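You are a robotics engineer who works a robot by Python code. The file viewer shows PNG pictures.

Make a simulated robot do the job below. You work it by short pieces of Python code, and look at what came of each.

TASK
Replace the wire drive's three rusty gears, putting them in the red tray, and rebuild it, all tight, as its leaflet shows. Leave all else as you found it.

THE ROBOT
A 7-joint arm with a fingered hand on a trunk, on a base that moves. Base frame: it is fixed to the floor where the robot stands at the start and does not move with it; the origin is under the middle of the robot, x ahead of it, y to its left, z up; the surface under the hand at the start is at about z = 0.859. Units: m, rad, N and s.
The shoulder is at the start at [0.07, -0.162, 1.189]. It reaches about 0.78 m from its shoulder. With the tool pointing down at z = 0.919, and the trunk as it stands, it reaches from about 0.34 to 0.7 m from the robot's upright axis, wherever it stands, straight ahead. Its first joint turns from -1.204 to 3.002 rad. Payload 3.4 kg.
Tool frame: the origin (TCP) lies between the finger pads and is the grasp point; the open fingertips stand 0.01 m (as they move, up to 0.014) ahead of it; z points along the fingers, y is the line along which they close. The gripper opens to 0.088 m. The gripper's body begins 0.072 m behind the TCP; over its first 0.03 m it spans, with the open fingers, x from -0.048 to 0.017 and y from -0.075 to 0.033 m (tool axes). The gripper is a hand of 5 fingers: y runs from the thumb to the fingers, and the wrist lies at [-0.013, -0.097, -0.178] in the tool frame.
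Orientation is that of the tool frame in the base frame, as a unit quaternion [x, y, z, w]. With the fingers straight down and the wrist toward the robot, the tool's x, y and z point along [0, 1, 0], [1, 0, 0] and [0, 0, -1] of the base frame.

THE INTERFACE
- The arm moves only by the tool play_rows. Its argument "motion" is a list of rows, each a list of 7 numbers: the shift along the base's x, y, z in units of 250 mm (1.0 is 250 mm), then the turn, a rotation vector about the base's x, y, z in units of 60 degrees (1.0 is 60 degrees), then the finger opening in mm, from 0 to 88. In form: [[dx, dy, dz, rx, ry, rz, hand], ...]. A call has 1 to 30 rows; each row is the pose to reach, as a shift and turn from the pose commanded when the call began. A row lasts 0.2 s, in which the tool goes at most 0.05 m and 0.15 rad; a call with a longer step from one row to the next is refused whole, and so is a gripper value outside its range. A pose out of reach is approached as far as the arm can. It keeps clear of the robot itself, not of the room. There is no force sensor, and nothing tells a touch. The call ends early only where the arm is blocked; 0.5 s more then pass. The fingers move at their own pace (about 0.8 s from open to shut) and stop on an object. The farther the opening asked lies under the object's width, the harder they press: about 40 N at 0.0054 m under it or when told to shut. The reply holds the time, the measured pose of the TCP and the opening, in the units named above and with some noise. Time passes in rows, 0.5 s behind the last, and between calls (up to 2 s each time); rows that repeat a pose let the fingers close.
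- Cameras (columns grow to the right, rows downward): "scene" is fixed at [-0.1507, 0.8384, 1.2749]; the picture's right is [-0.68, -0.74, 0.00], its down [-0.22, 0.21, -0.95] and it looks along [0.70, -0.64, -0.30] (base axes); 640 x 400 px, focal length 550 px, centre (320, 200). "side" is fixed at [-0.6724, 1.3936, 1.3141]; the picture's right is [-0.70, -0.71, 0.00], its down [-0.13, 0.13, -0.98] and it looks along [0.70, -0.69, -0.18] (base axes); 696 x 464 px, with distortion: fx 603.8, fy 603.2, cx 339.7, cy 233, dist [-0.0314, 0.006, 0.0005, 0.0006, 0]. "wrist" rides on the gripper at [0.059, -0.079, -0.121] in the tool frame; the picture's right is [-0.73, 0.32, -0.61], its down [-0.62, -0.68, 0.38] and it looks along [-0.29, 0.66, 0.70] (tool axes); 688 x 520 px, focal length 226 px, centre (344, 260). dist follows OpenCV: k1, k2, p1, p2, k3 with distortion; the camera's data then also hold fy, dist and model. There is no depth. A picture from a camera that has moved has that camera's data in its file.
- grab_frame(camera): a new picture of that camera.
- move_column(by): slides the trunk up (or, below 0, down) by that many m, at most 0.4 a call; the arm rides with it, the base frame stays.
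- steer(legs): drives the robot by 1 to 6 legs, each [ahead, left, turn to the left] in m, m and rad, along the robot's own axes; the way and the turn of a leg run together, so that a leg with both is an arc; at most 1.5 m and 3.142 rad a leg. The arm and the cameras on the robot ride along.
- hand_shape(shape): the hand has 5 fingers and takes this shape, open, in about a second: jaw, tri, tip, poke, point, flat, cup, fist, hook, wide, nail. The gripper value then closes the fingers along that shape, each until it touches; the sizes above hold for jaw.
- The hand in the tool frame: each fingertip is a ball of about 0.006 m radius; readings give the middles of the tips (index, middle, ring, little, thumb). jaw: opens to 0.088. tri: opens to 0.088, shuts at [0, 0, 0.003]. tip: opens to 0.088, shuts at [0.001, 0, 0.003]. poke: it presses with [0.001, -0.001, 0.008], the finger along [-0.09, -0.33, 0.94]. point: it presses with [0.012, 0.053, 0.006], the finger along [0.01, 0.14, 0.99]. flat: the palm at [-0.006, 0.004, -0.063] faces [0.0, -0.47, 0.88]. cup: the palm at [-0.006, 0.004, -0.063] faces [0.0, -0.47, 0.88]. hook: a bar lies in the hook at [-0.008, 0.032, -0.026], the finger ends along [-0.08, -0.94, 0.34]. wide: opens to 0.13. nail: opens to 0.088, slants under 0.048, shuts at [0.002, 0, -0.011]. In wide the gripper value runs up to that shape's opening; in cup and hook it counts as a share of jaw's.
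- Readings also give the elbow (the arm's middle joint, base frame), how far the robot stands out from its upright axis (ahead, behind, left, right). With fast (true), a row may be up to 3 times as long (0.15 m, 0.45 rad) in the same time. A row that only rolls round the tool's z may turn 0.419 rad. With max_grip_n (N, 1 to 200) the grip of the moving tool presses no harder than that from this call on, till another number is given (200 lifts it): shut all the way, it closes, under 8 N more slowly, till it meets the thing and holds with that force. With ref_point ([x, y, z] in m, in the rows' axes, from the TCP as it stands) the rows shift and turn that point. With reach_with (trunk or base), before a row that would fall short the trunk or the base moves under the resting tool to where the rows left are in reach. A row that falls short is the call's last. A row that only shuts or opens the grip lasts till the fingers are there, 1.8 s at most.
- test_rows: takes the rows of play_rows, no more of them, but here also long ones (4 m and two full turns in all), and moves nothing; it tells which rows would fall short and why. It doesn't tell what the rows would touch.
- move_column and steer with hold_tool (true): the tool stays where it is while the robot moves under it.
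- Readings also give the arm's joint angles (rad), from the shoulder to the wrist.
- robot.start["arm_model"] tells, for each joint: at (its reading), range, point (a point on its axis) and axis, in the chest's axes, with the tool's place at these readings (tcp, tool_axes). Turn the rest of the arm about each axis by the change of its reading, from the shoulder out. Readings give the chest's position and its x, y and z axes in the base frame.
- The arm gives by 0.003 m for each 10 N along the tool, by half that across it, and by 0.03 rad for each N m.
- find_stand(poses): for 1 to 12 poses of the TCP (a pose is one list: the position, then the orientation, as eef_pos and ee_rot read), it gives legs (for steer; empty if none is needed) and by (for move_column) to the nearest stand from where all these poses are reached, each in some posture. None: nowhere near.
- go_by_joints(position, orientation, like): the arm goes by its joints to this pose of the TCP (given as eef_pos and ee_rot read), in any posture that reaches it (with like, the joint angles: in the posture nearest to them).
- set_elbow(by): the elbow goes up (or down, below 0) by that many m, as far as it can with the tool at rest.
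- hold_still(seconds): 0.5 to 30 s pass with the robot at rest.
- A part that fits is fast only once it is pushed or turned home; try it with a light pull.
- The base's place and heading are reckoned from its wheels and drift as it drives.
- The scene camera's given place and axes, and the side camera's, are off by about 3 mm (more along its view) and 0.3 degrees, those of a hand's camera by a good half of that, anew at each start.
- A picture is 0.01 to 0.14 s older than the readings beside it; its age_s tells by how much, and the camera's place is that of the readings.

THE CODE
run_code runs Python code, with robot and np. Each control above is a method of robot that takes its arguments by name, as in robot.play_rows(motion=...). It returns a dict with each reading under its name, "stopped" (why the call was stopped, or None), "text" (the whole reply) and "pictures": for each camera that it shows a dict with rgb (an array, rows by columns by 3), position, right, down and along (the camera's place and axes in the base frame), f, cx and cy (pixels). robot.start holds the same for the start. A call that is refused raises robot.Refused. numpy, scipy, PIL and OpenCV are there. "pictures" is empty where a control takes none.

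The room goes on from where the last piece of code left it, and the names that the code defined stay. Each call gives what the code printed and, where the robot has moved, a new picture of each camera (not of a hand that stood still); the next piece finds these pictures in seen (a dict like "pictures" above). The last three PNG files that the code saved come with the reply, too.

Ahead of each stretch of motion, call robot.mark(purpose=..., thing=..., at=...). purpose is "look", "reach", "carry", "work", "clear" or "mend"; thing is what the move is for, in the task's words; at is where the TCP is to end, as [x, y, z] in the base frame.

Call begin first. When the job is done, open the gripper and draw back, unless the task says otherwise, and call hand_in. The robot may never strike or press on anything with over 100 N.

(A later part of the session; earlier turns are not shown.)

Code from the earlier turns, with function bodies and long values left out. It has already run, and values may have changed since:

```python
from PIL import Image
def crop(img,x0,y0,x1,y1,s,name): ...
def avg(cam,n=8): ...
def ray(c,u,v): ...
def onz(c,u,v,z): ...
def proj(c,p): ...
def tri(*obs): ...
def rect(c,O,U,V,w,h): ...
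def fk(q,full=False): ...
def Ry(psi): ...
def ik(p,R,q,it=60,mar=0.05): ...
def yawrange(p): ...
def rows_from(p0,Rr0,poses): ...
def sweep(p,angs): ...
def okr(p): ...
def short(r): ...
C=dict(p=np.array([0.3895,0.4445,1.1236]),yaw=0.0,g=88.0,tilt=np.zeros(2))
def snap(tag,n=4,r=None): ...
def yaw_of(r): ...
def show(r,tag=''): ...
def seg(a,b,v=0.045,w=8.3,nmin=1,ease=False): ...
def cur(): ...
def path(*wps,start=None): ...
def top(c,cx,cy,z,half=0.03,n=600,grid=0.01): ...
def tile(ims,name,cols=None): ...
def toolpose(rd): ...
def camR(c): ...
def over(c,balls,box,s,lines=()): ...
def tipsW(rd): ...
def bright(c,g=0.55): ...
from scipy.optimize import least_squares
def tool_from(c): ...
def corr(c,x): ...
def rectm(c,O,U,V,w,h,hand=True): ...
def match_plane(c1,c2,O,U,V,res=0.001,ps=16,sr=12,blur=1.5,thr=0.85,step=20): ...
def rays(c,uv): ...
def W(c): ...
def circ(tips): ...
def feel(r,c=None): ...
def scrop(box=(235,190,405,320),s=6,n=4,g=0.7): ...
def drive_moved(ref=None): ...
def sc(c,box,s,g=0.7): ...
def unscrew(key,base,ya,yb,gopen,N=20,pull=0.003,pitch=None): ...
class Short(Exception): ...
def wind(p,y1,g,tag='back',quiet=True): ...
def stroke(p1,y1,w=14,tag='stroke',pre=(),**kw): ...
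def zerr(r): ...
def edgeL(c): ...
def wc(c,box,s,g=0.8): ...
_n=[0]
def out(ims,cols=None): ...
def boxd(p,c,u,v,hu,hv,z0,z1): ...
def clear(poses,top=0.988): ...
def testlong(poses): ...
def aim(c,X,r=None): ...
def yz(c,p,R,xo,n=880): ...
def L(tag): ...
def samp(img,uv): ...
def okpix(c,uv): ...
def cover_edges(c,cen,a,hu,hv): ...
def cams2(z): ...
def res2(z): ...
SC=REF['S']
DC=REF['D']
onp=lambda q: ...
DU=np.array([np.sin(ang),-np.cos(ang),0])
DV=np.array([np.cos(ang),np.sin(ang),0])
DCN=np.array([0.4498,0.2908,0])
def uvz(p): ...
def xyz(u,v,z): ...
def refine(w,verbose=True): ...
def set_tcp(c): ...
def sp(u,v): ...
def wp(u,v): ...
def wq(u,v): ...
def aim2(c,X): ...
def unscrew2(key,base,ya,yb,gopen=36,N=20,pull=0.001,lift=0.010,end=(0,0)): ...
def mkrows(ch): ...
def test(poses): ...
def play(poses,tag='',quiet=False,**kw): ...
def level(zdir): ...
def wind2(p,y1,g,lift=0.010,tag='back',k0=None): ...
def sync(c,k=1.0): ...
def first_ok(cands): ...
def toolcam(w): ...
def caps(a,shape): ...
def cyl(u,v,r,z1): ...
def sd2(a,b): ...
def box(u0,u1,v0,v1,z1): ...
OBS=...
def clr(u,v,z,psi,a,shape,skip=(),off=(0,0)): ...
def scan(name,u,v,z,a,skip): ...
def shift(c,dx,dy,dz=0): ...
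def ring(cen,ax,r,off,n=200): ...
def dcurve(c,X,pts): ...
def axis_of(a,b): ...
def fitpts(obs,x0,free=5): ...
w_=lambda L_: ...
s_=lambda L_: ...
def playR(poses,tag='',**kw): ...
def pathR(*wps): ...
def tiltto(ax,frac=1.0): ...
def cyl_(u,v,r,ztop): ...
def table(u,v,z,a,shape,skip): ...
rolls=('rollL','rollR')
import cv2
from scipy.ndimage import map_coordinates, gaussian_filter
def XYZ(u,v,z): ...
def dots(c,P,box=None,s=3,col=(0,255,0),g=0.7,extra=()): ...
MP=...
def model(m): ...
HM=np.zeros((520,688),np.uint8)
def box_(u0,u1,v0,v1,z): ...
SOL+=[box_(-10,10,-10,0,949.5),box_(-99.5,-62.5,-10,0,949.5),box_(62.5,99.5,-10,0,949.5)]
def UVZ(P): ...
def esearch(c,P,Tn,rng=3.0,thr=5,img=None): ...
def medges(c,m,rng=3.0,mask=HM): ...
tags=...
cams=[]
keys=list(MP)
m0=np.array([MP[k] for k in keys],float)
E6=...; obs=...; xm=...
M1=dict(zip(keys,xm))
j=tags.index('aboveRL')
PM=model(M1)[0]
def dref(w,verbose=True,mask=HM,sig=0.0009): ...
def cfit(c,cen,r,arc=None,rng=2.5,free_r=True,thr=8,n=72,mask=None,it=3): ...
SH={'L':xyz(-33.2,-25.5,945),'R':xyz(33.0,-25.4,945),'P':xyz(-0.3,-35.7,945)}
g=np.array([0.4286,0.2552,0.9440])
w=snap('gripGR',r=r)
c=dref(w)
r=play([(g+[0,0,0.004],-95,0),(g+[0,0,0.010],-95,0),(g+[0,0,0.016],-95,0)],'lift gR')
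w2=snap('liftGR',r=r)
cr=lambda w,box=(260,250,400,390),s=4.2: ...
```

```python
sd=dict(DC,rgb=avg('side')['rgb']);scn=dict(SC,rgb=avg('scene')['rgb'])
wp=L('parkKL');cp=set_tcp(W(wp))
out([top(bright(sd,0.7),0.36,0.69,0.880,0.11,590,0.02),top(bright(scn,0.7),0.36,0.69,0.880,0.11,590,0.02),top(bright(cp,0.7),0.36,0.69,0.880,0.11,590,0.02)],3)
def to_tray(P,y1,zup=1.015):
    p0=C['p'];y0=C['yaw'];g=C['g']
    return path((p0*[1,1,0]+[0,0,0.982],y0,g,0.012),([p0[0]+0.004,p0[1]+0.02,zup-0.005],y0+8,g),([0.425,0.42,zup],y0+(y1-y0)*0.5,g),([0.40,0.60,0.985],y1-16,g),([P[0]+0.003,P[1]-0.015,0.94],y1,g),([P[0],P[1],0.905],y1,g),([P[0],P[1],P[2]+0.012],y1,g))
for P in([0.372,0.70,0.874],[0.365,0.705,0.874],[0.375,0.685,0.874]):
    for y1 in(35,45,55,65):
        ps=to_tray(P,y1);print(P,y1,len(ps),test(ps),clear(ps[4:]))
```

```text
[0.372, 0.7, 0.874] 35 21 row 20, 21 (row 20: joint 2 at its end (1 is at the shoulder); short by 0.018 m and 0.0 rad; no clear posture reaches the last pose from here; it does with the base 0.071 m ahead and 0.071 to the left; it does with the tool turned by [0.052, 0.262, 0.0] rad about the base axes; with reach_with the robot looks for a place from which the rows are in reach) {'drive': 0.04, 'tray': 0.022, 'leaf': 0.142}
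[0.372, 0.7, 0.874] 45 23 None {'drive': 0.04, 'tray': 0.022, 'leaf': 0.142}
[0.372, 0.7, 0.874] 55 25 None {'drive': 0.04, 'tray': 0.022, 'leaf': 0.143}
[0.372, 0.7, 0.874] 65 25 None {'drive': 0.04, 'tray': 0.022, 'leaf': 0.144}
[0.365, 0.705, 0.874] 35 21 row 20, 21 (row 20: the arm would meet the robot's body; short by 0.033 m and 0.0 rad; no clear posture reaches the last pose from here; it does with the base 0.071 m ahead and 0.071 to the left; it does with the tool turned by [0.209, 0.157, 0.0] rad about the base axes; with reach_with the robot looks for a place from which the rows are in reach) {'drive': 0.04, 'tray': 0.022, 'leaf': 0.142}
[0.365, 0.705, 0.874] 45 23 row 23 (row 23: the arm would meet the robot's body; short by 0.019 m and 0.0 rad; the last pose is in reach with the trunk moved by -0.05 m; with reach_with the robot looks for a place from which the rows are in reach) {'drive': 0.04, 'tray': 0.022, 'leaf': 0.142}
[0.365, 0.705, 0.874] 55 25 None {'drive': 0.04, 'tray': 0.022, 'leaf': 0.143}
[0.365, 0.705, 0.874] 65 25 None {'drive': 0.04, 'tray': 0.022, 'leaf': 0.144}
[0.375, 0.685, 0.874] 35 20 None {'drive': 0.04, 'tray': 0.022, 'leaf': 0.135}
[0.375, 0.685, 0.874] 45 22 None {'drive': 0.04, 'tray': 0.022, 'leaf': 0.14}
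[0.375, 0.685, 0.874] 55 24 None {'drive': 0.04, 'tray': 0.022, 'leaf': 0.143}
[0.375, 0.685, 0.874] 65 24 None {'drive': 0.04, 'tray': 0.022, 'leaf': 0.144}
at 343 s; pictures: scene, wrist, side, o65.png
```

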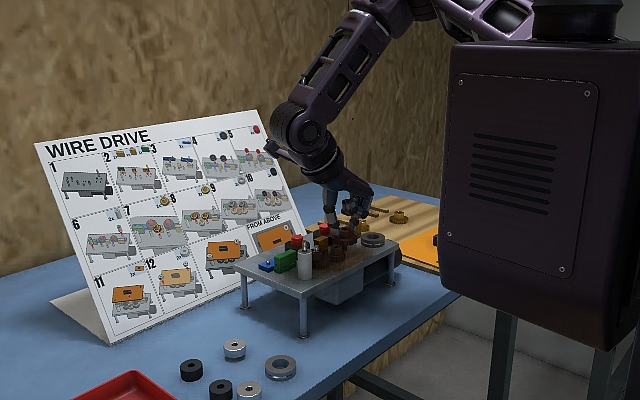

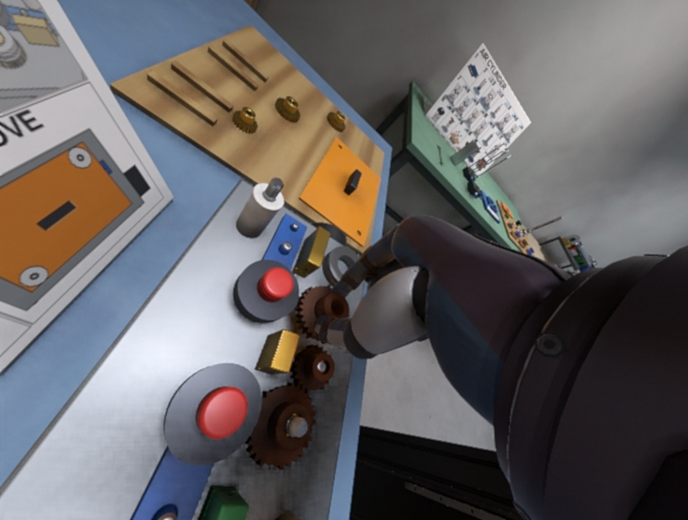

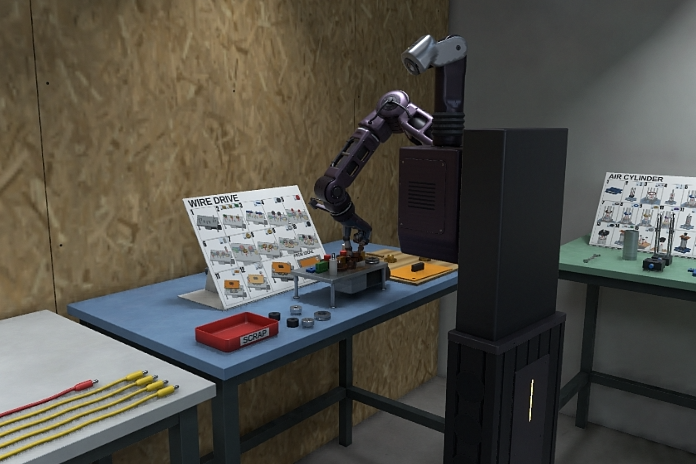

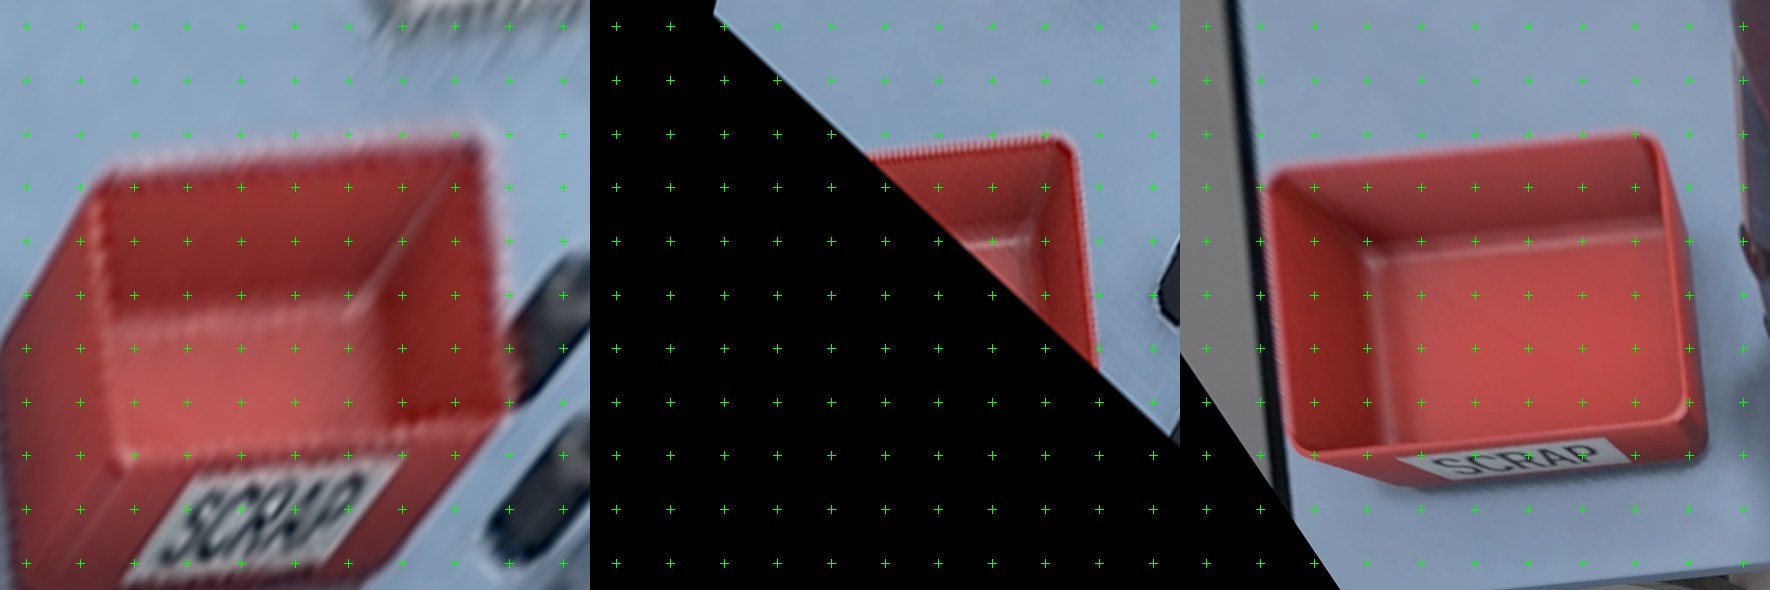

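```python
TR=np.array([0.373,0.701,0.8735])
robot.mark(purpose='carry',thing='right rusty gear',at=TR.tolist())
ps=first_ok([to_tray(TR,y)+[(TR+[0,0,0.004],y,0),(TR,y,0)] for y in(50,55,60)])
r=play(ps,'tray R')
w=snap('trayR',r=r)
out([Image.fromarray(bright(w,0.7)['rgb']),top(bright(set_tcp(W(w)),0.7),0.36,0.69,0.861,0.08,520,0.02)],2)
```

```text
path 0 25 {'drive': 0.047, 'tray': 0.01, 'leaf': 0.142}
tray R t=349.3 pos=[0.3714 0.7026 0.8737] err(mm)=[-1.6  1.6  0.2] yaw=49.7/50.0 tilt=[0.15 0.07] w=18.4 stop=None
    tips [[0.2, 14.2, 3.0], [-6.6, -1.3, -49.0], [0.0, -12.8, 2.2]] q [1.121, -0.37, -1.616, 1.288, 0.644, -1.136, 0.909] trunk 0.266
at 349 s; pictures: scene, wrist, side, o66.png
```

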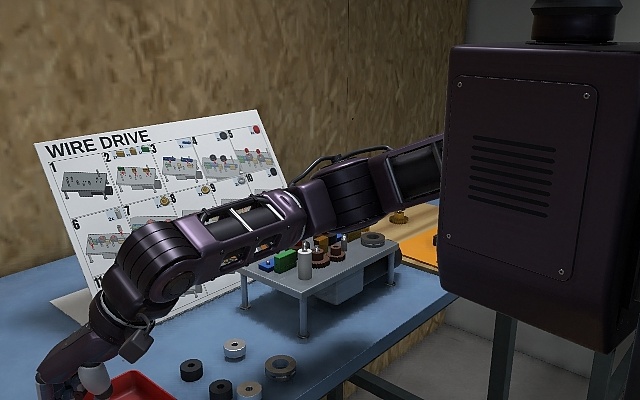

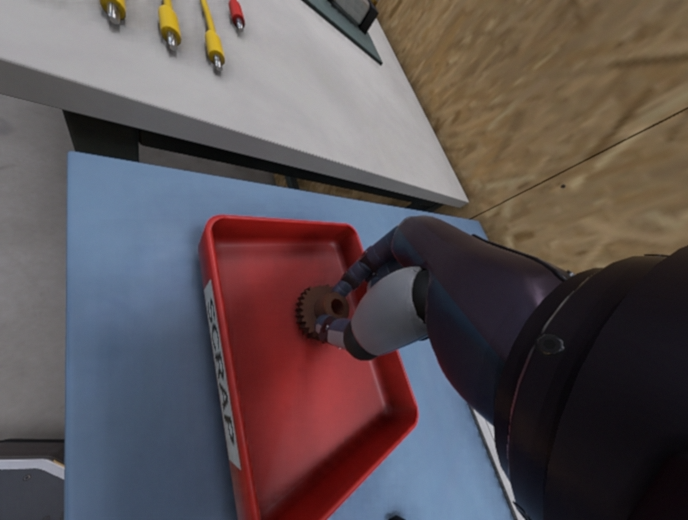

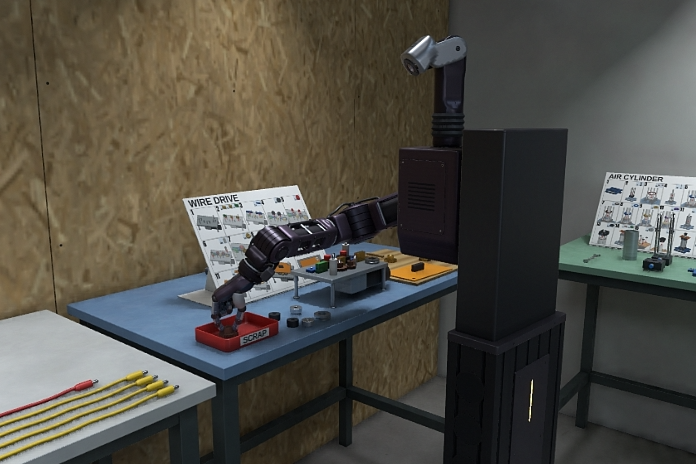

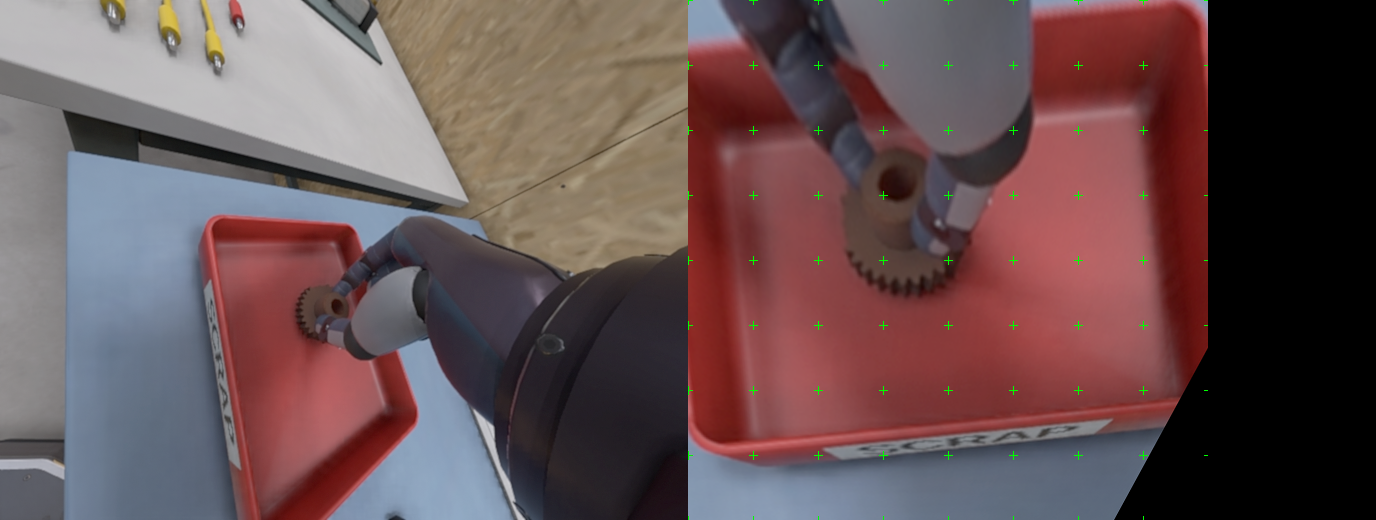

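```python
print(r['elbow'])
GP=SH['P']*[1,1,0]+[0,0,0.944]
for psi in range(41,52,2): print(psi,clr(-0.3,-35.7,944,psi,16.5,'tip',rolls+('pin','hubR')),end='; ')
def from_tray(P,y1,g,zup=1.01,zend=0.012):
    p0=C['p'];y0=C['yaw'];g0=C['g']
    return path((p0+[0,0,0.02],y0,g0),(p0+[0.003,-0.01,0.06],y0,g0),([0.40,0.58,0.985],y0+(y1-y0)*0.2,g),([0.42,0.42,zup],y0+(y1-y0)*0.65,g),([P[0]+0.002,P[1]+0.03,zup-0.005],y1,g),([P[0],P[1]+0.004,0.982],y1,g),(P+[0,0,zend+0.008],y1,g),(P+[0,0,zend],y1,g))
robot.mark(purpose='clear',thing='right rusty gear',at=(TR+[0,0,0.06]).tolist())
play([(TR,50,29)],'open',quiet=True)
ps=from_tray(GP,45,24.5);t=test(ps);print(len(ps),t,clear(ps[3:-3]))
if not t:
    robot.mark(purpose='reach',thing='rusty pinion',at=GP.tolist())
    r=play(ps,'above P');print(r['elbow'])
    w=snap('aboveP',n=8,r=r);c=dref(w)
    out([Image.fromarray(bright(w,0.7)['rgb']),top(bright(c,0.6),*GP[:2],0.945,0.04,520),scrop((290,205,374,289),6.2)],3)
```

```text
[0.3196, 0.3585, 1.0656]
41 (1.7, 'gC'); 43 (2.6, 'gC'); 45 (2.8, 'hubL'); 47 (2.0, 'hubL'); 49 (1.2, 'hubL'); 51 (0.4, 'hubL'); 15 None {'drive': 0.034, 'tray': 0.104, 'leaf': 0.144}
above P t=354.8 pos=[0.4131 0.2879 0.9558] err(mm)=[-1.2  0.4 -0.2] yaw=45.0/45.0 tilt=[ 0.06 -0.15] w=26.3 stop=None
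    tips [[0.0, 17.9, 2.9], [-8.2, -3.0, -40.3], [-0.5, -18.3, 1.7]] q [1.424, 1.019, -1.62, 2.297, 1.031, -0.941, 0.634] trunk 0.266
[0.252, -0.0274, 1.158]
   dref 182 0.26 [ 0.2  0.8  0.5  5.2 -0.5 -0.8] tcp [0.4137 0.2878 0.9552] cmd err [-0.5  0.3 -0.8]
at 355 s; pictures: scene, wrist, side
```

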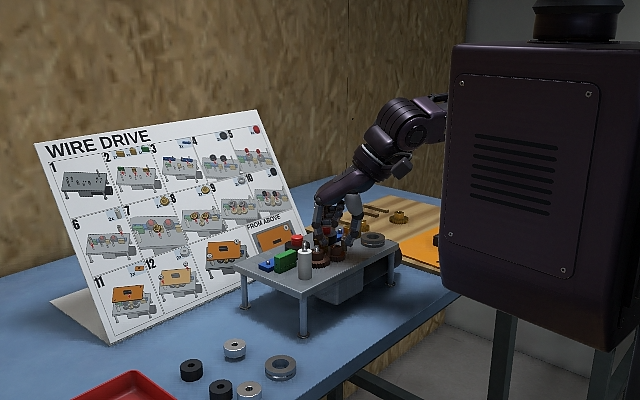

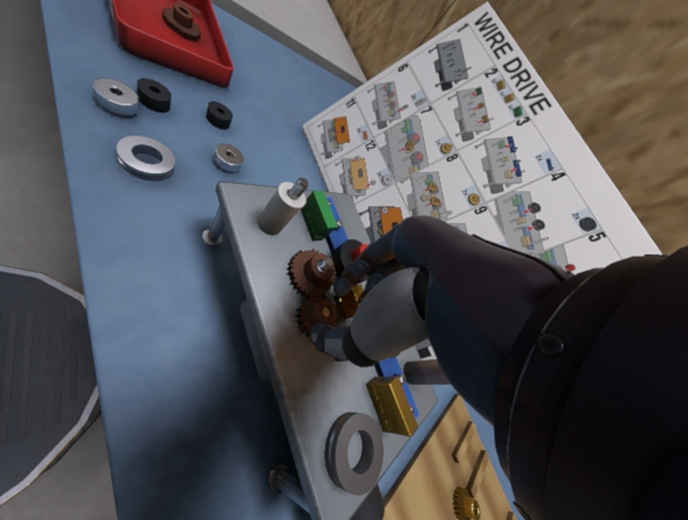

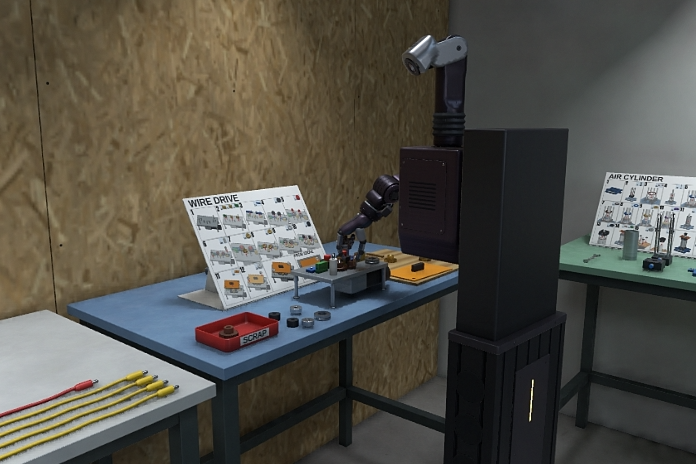

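```python
_n[0]+=1
out([top(bright(c,0.6),*GP[:2],0.945,0.04,700),scrop((290,205,374,289),8.3)],2)
print(cfit(c,SH['P'],0.0082)[:2],SH['P'])
i,U,n=medges(c,M1,2);out([dots(c,PM[i],(200,160,460,520),3,extra=[(U,(255,0,255))])])
```

```text
(array([0.414 , 0.2871, 0.945 ]), np.float64(0.00856907720182077)) [0.4143 0.2875 0.945 ]
at 355 s; pictures: o69.png, o70.png
```

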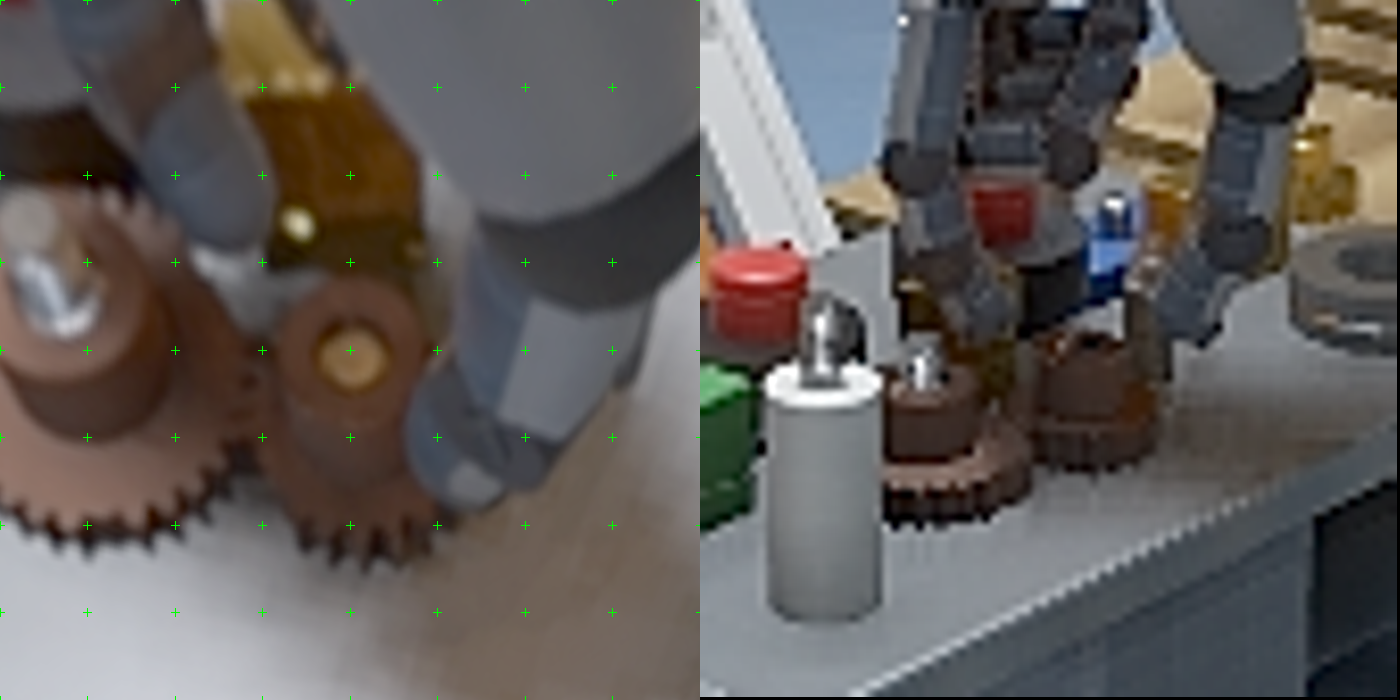

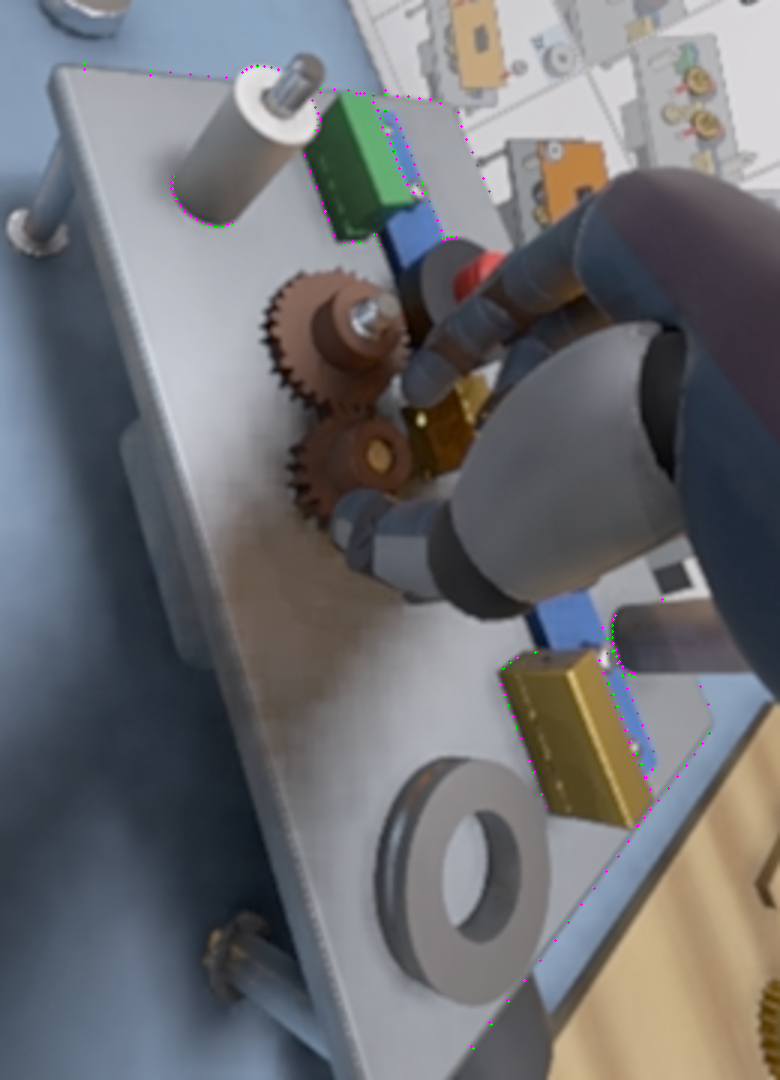

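```python
g=GP+[0.0004,-0.0005,0]
r=play([(g+[0,0,0.011],45,21),(g+[0,0,0.004],45,21),(g,45,21),(g,45,0)],'grip P',max_grip_n=8)
w=snap('gripP',r=r);c=dref(w)
TP=np.array([0.342,0.652,0.8735])
def to_tray2(P,y1,zup=1.01,zfree=0.975):
    p0=C['p'];y0=C['yaw'];g=C['g']
    return path((p0+[0,0,0.004],y0,g),(p0*[1,1,0]+[0,0,zfree],y0,g,0.010),([p0[0]+0.003,p0[1]+0.012,zup-0.008],y0+(y1-y0)*0.08,g),([0.42,0.42,zup+0.005],y0+(y1-y0)*0.5,g),([0.39,0.57,0.98],y0+(y1-y0)*0.9,g),([P[0]+0.004,P[1]-0.012,0.935],y1,g),([P[0],P[1],0.905],y1,g),([P[0],P[1],P[2]+0.012],y1,g),(P+[0,0,0.004],y1,g),(P,y1,g))
if 0.012<r['width']<0.019 and abs(c['tcp'][2]-0.944)<0.0015:
    robot.mark(purpose='carry',thing='rusty pinion',at=TP.tolist())
    ps=first_ok([to_tray2(TP,y) for y in(45,50,55,40)])
    r=play(ps,'tray P');w2=snap('trayP',r=r)
    out([cr(w),cr(w2),Image.fromarray(bright(w2,0.7)['rgb'])],3)
else: out([cr(w),scrop((290,205,374,289),7)],2)
```

```text
grip P t=357.1 pos=[0.4144 0.2875 0.944 ] err(mm)=[-0.3  0.5  0. ] yaw=45.0/45.0 tilt=[ 0.06 -0.15] w=13.1 stop=None
    tips [[1.3, 12.3, 3.0], [-7.3, -3.1, -45.0], [-0.8, -12.2, 1.9]] q [1.393, 1.016, -1.628, 2.283, 0.995, -0.923, 0.635] trunk 0.266
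   dref 183 0.26 [ 0.1  0.4 -0.5  0.6  0.4  1.4] tcp [0.4142 0.2875 0.944 ] cmd err [-0.5  0.5 -0. ]
path 0 19 {'drive': 0.046, 'tray': 0.01, 'leaf': 0.147}
tray P t=361.9 pos=[0.3412 0.6544 0.8734] err(mm)=[-0.8  2.4 -0.1] yaw=45.0/45.0 tilt=[0.19 0.17] w=12.4 stop=None
    tips [[1.3, 12.3, 3.0], [-7.2, -2.1, -49.0], [-0.2, -10.9, 2.5]] q [1.127, -0.236, -1.676, 1.613, 0.562, -1.304, 1.157] trunk 0.266
at 362 s; pictures: scene, wrist, side
```

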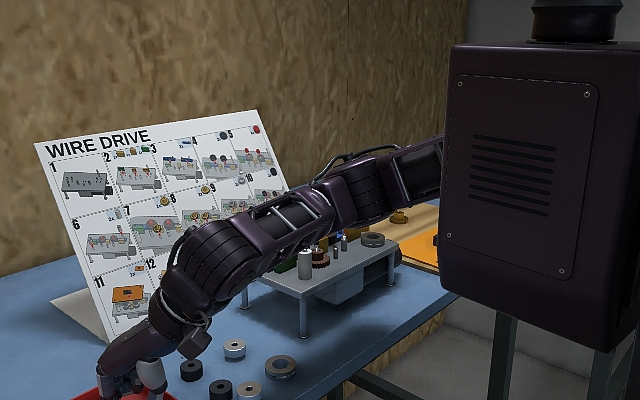

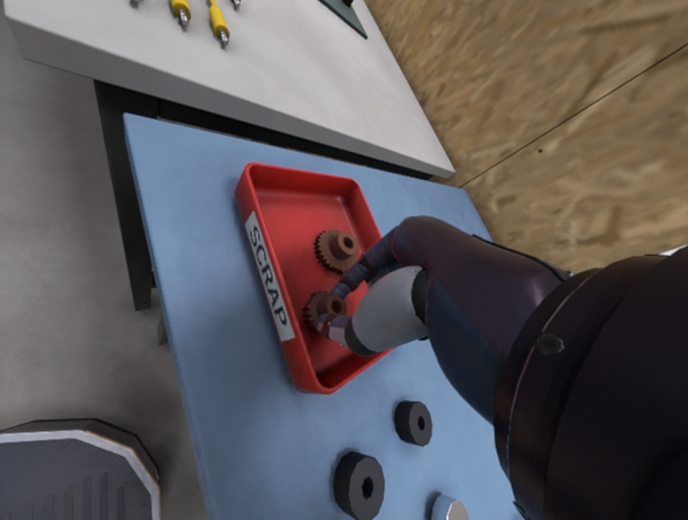

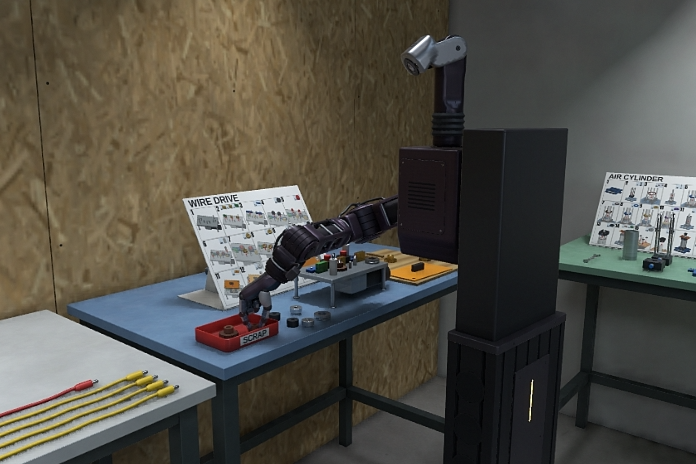

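```python
GL=SH['L']*[1,1,0]+[0,0,0.944]
for psi in list(range(41,51,2))+list(range(78,95,3)): print(psi,clr(-33.2,-25.5,944,psi,18.5,'tip',rolls+('pin','hubR','hubL','shL')),end='; ')
print()
for y in(45,82,86,-88):
    ps=from_tray(GL,y,27)+[(GL,y,27)];print(y,len(ps),test(ps),clear(ps[3:-4]))
out([cr(w),cr(w2)],2)
```

```text
41 (0.7, 'prL'); 43 (1.6, 'prL'); 45 (2.4, 'prL'); 47 (1.9, 'gL'); 49 (1.2, 'gL'); 78 (2.2, 'gL'); 81 (3.6, 'gL'); 84 (5.0, 'gL'); 87 (6.5, 'gL'); 90 (5.1, 'spL'); 93 (3.4, 'spL'); 
45 15 None {'drive': 0.034, 'tray': 0.104, 'leaf': 0.145}
82 15 None {'drive': 0.034, 'tray': 0.104, 'leaf': 0.147}
86 15 None {'drive': 0.034, 'tray': 0.104, 'leaf': 0.147}
-88 24 None {'drive': 0.034, 'tray': 0.095, 'leaf': 0.143}
at 362 s; pictures: scene, wrist, side, o72.png
```

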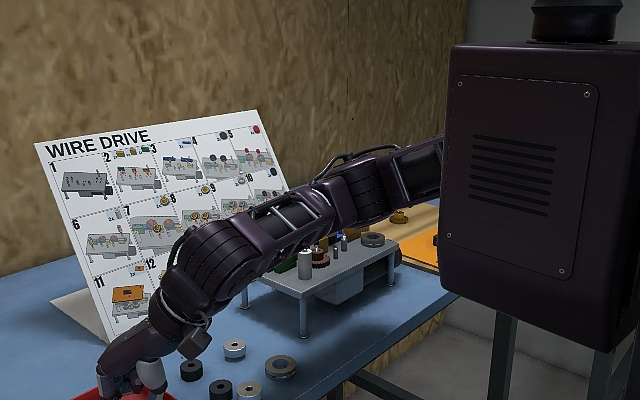

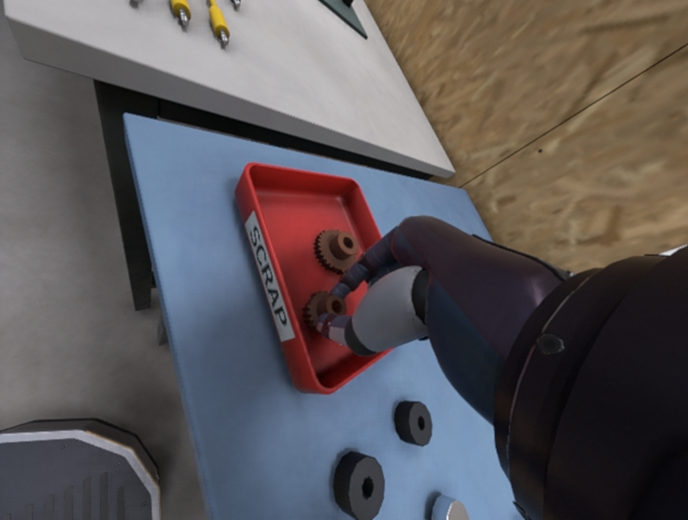

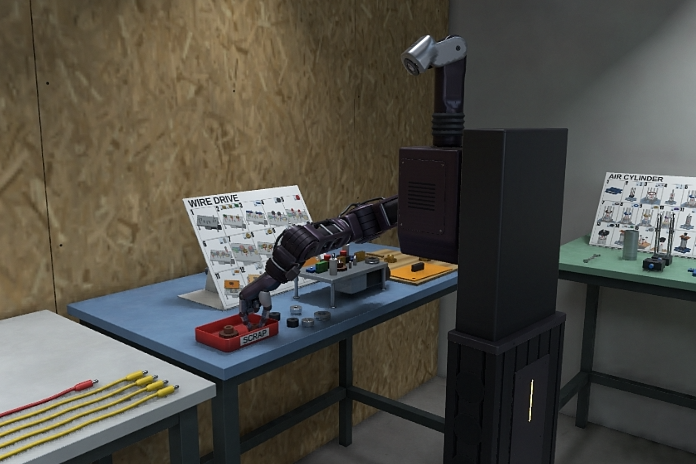

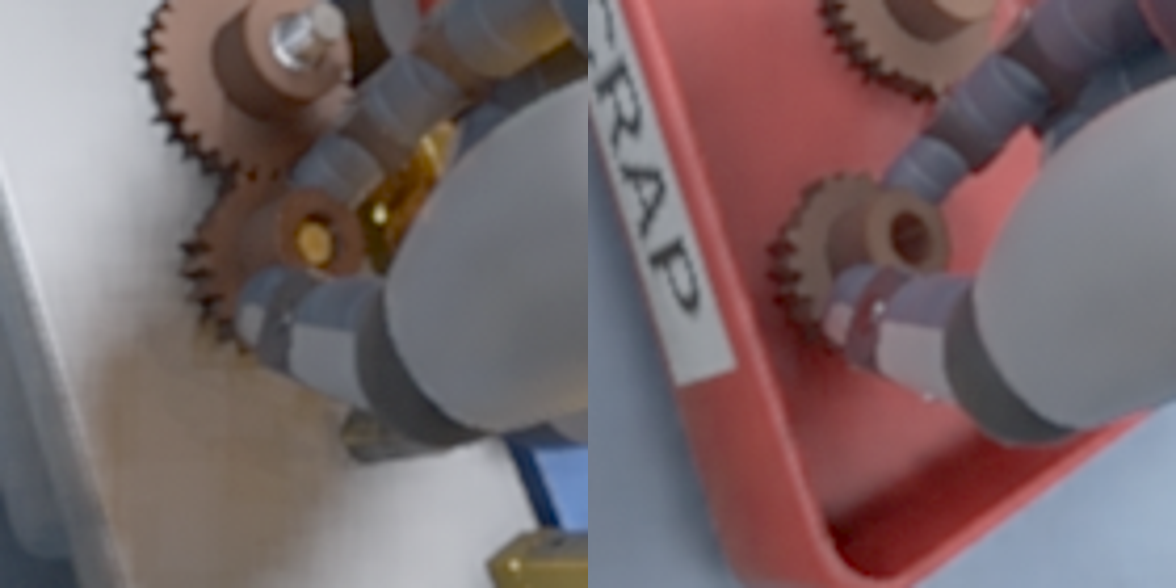

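```python
robot.mark(purpose='clear',thing='rusty pinion',at=(TP+[0,0,0.06]).tolist())
play([(TP,45,25)],'open',quiet=True)
ps=from_tray(GL,86,28.5);t=test(ps);print(len(ps),t,clear(ps[3:-3]))
if not t:
    robot.mark(purpose='reach',thing='left rusty gear',at=GL.tolist())
    r=play(ps,'above L');print(r['elbow'])
    w=snap('aboveGL',n=8,r=r);c=dref(w);print(cfit(c,SH['L'],0.0104)[:2],SH['L'])
    out([top(bright(c,0.6),*GL[:2],0.945,0.04,700),scrop((280,205,364,289),8.3)],2)
```

```text
14 None {'drive': 0.034, 'tray': 0.104, 'leaf': 0.147}
above L t=367.3 pos=[0.4223 0.3212 0.9581] err(mm)=[ 1.2 -0.1  2.1] yaw=85.5/86.0 tilt=[0.24 0.22] w=28.2 stop=None
    tips [[0.0, 20.5, 3.1], [-7.6, -3.3, -39.2], [-1.5, -20.8, 2.8]] q [1.4, 0.864, -1.524, 1.988, 1.707, -0.951, -0.459] trunk 0.266
[0.2863, 0.0023, 1.1484]
   dref 132 0.35 [-0.  -0.6 -0.9 -1.1 -0.1 -0.5] tcp [0.4216 0.3211 0.9573] cmd err [ 0.6 -0.1  1.3]
(array([0.4211, 0.3215, 0.945 ]), np.float64(0.01064806748733528)) [0.4211 0.3213 0.945 ]
at 367 s; pictures: scene, wrist, side, o73.png
```

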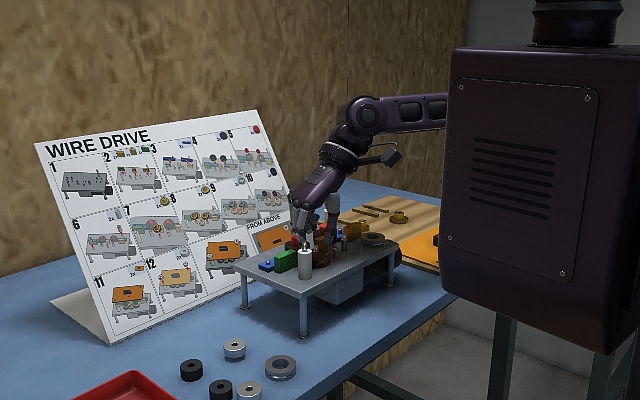

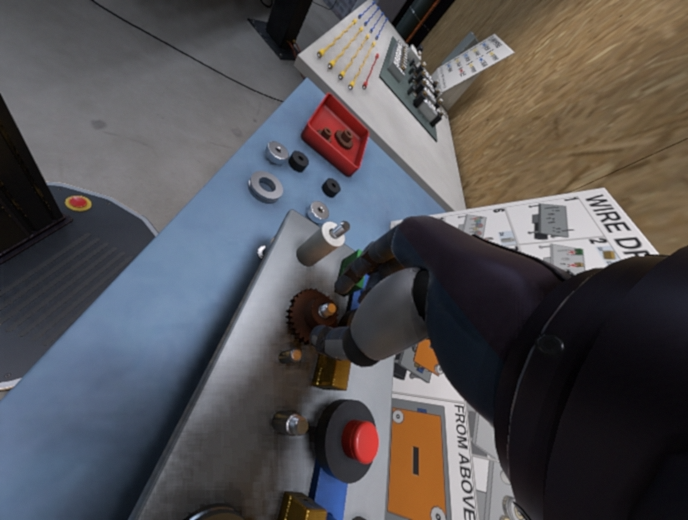

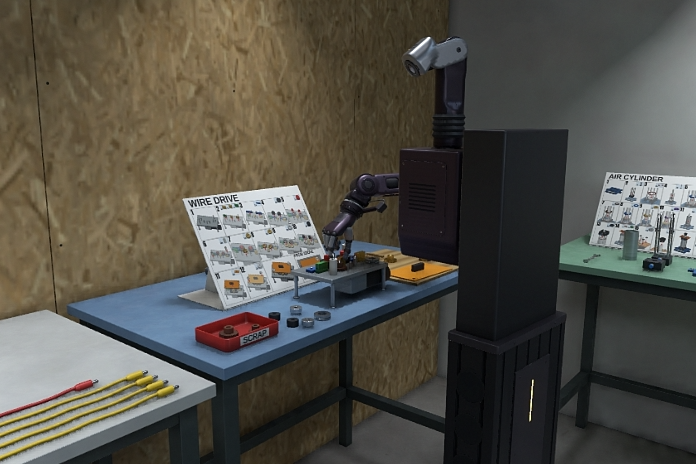

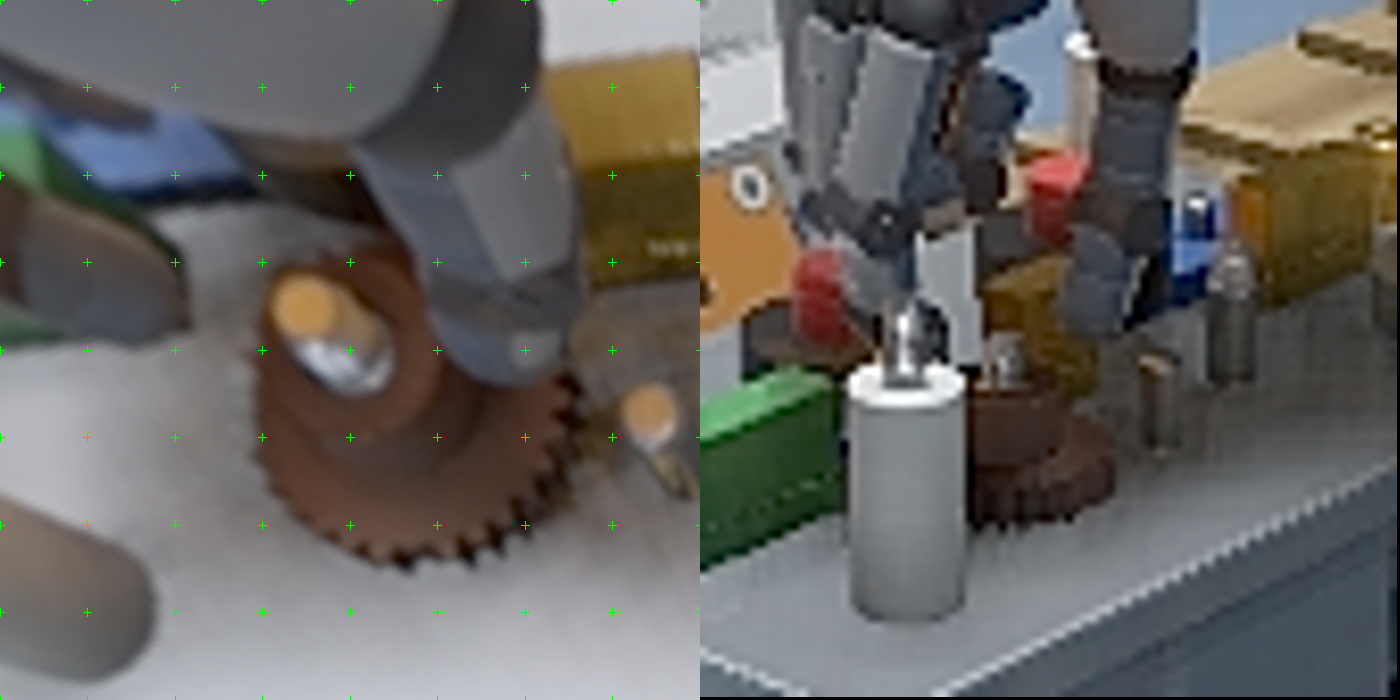

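```python
g=GL+[-0.0007,0.0002,-0.0005]
r=play([(g+[0,0,0.005],86,28.5),(g,86,28.5),(g,86,0)],'grip L',max_grip_n=8)
w=snap('gripGL',r=r);c=dref(w)
TLs=np.array([0.385,0.654,0.8738])
if 0.016<r['width']<0.023 and abs(c['tcp'][2]-0.944)<0.002:
    robot.mark(purpose='carry',thing='left rusty gear',at=TLs.tolist())
    ps=first_ok([to_tray2(TLs,y,1.012,0.984) for y in(40,45,50)])
    r=play(ps,'tray L');w2=snap('trayL',r=r)
    out([cr(w),cr(w2),top(bright(set_tcp(W(w2)),0.7),0.36,0.68,0.861,0.07,588,0.02)],3)
else: out([cr(w),scrop((290,205,374,289),7)],2)
```

```text
grip L t=369.1 pos=[0.421  0.3209 0.9451] err(mm)=[ 0.6 -0.6  1.6] yaw=85.5/86.0 tilt=[0.24 0.22] w=16.3 stop=None
    tips [[0.3, 12.1, 3.1], [-8.3, -2.7, -42.0], [0.2, -15.0, 1.3]] q [1.372, 0.86, -1.534, 1.984, 1.682, -0.93, -0.466] trunk 0.266
   dref 118 0.31 [ 0.1  0.4  0.1 -1.6 -1.3 -0.9] tcp [0.4207 0.3215 0.9443] cmd err [0.3 0.1 0.8]
path 0 19 {'drive': 0.043, 'tray': 0.01, 'leaf': 0.11}
tray L t=373.9 pos=[0.3849 0.6536 0.8742] err(mm)=[-0.1 -0.4  0.4] yaw=39.7/40.0 tilt=[ 0.41 -0.19] w=15.2 stop=None
    tips [[0.3, 12.1, 3.1], [-6.7, -1.4, -48.5], [-0.4, -13.9, 2.4]] q [1.175, -0.246, -1.669, 1.475, 0.606, -1.237, 1.164] trunk 0.266
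at 374 s; pictures: scene, wrist, side, o74.png
```

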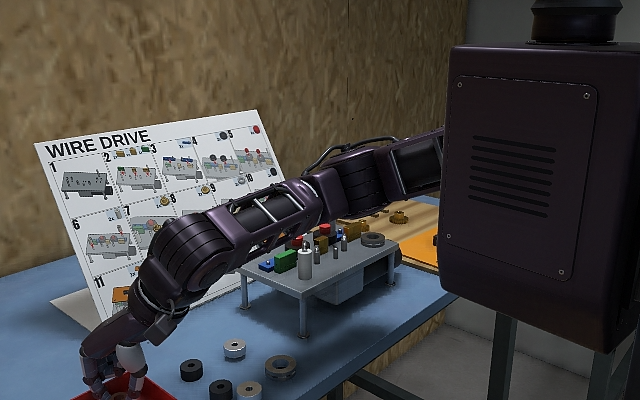

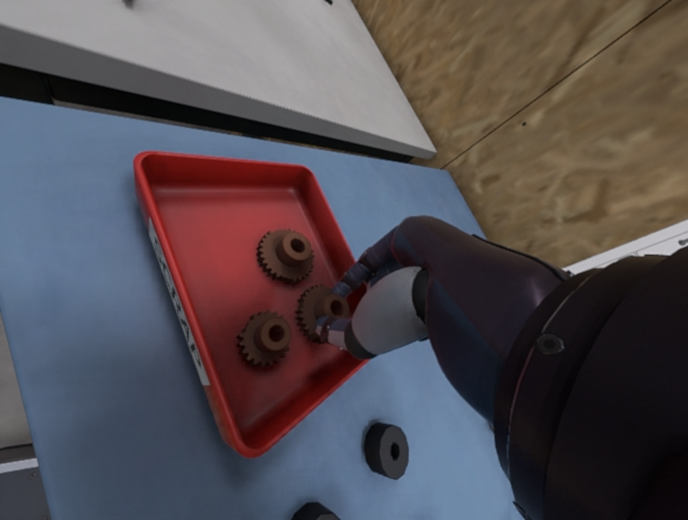

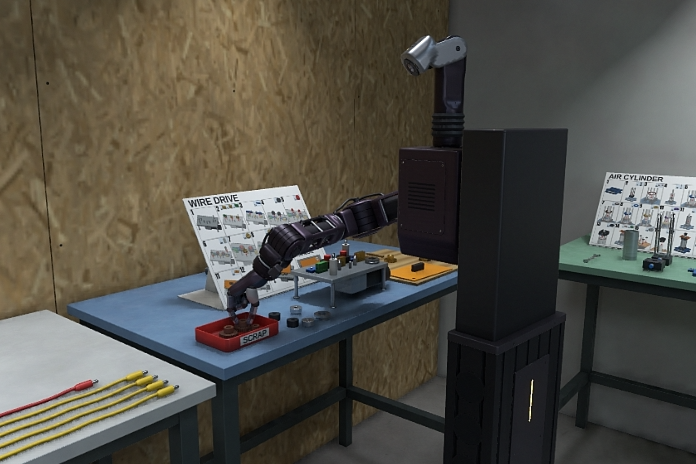

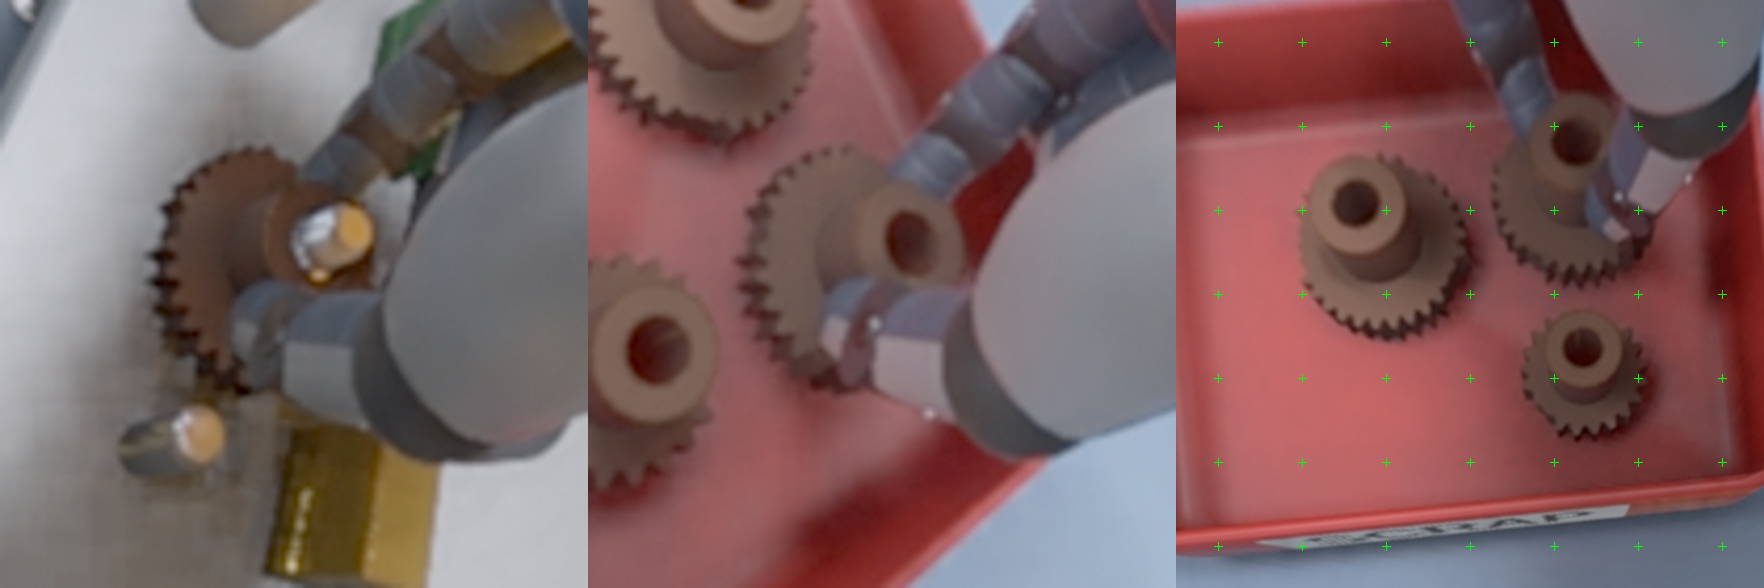

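```python
NG={'P':np.array([0.593,0.037,0.879]),'A':np.array([0.573,-0.06,0.879]),'B':np.array([0.503,-0.155,0.879])}
cs=[dref(L('rLdown2'),False),dref(L('open1'),False),dref(L('aboveKR'),False),set_tcp(W(L('parkedC')))]
ims=[]
for k in NG:
    for c in cs: ims.append(top(bright(c,0.7),*NG[k][:2],0.879,0.03,400))
out(ims,4)
```

```text
at 374 s; pictures: o75.png
```

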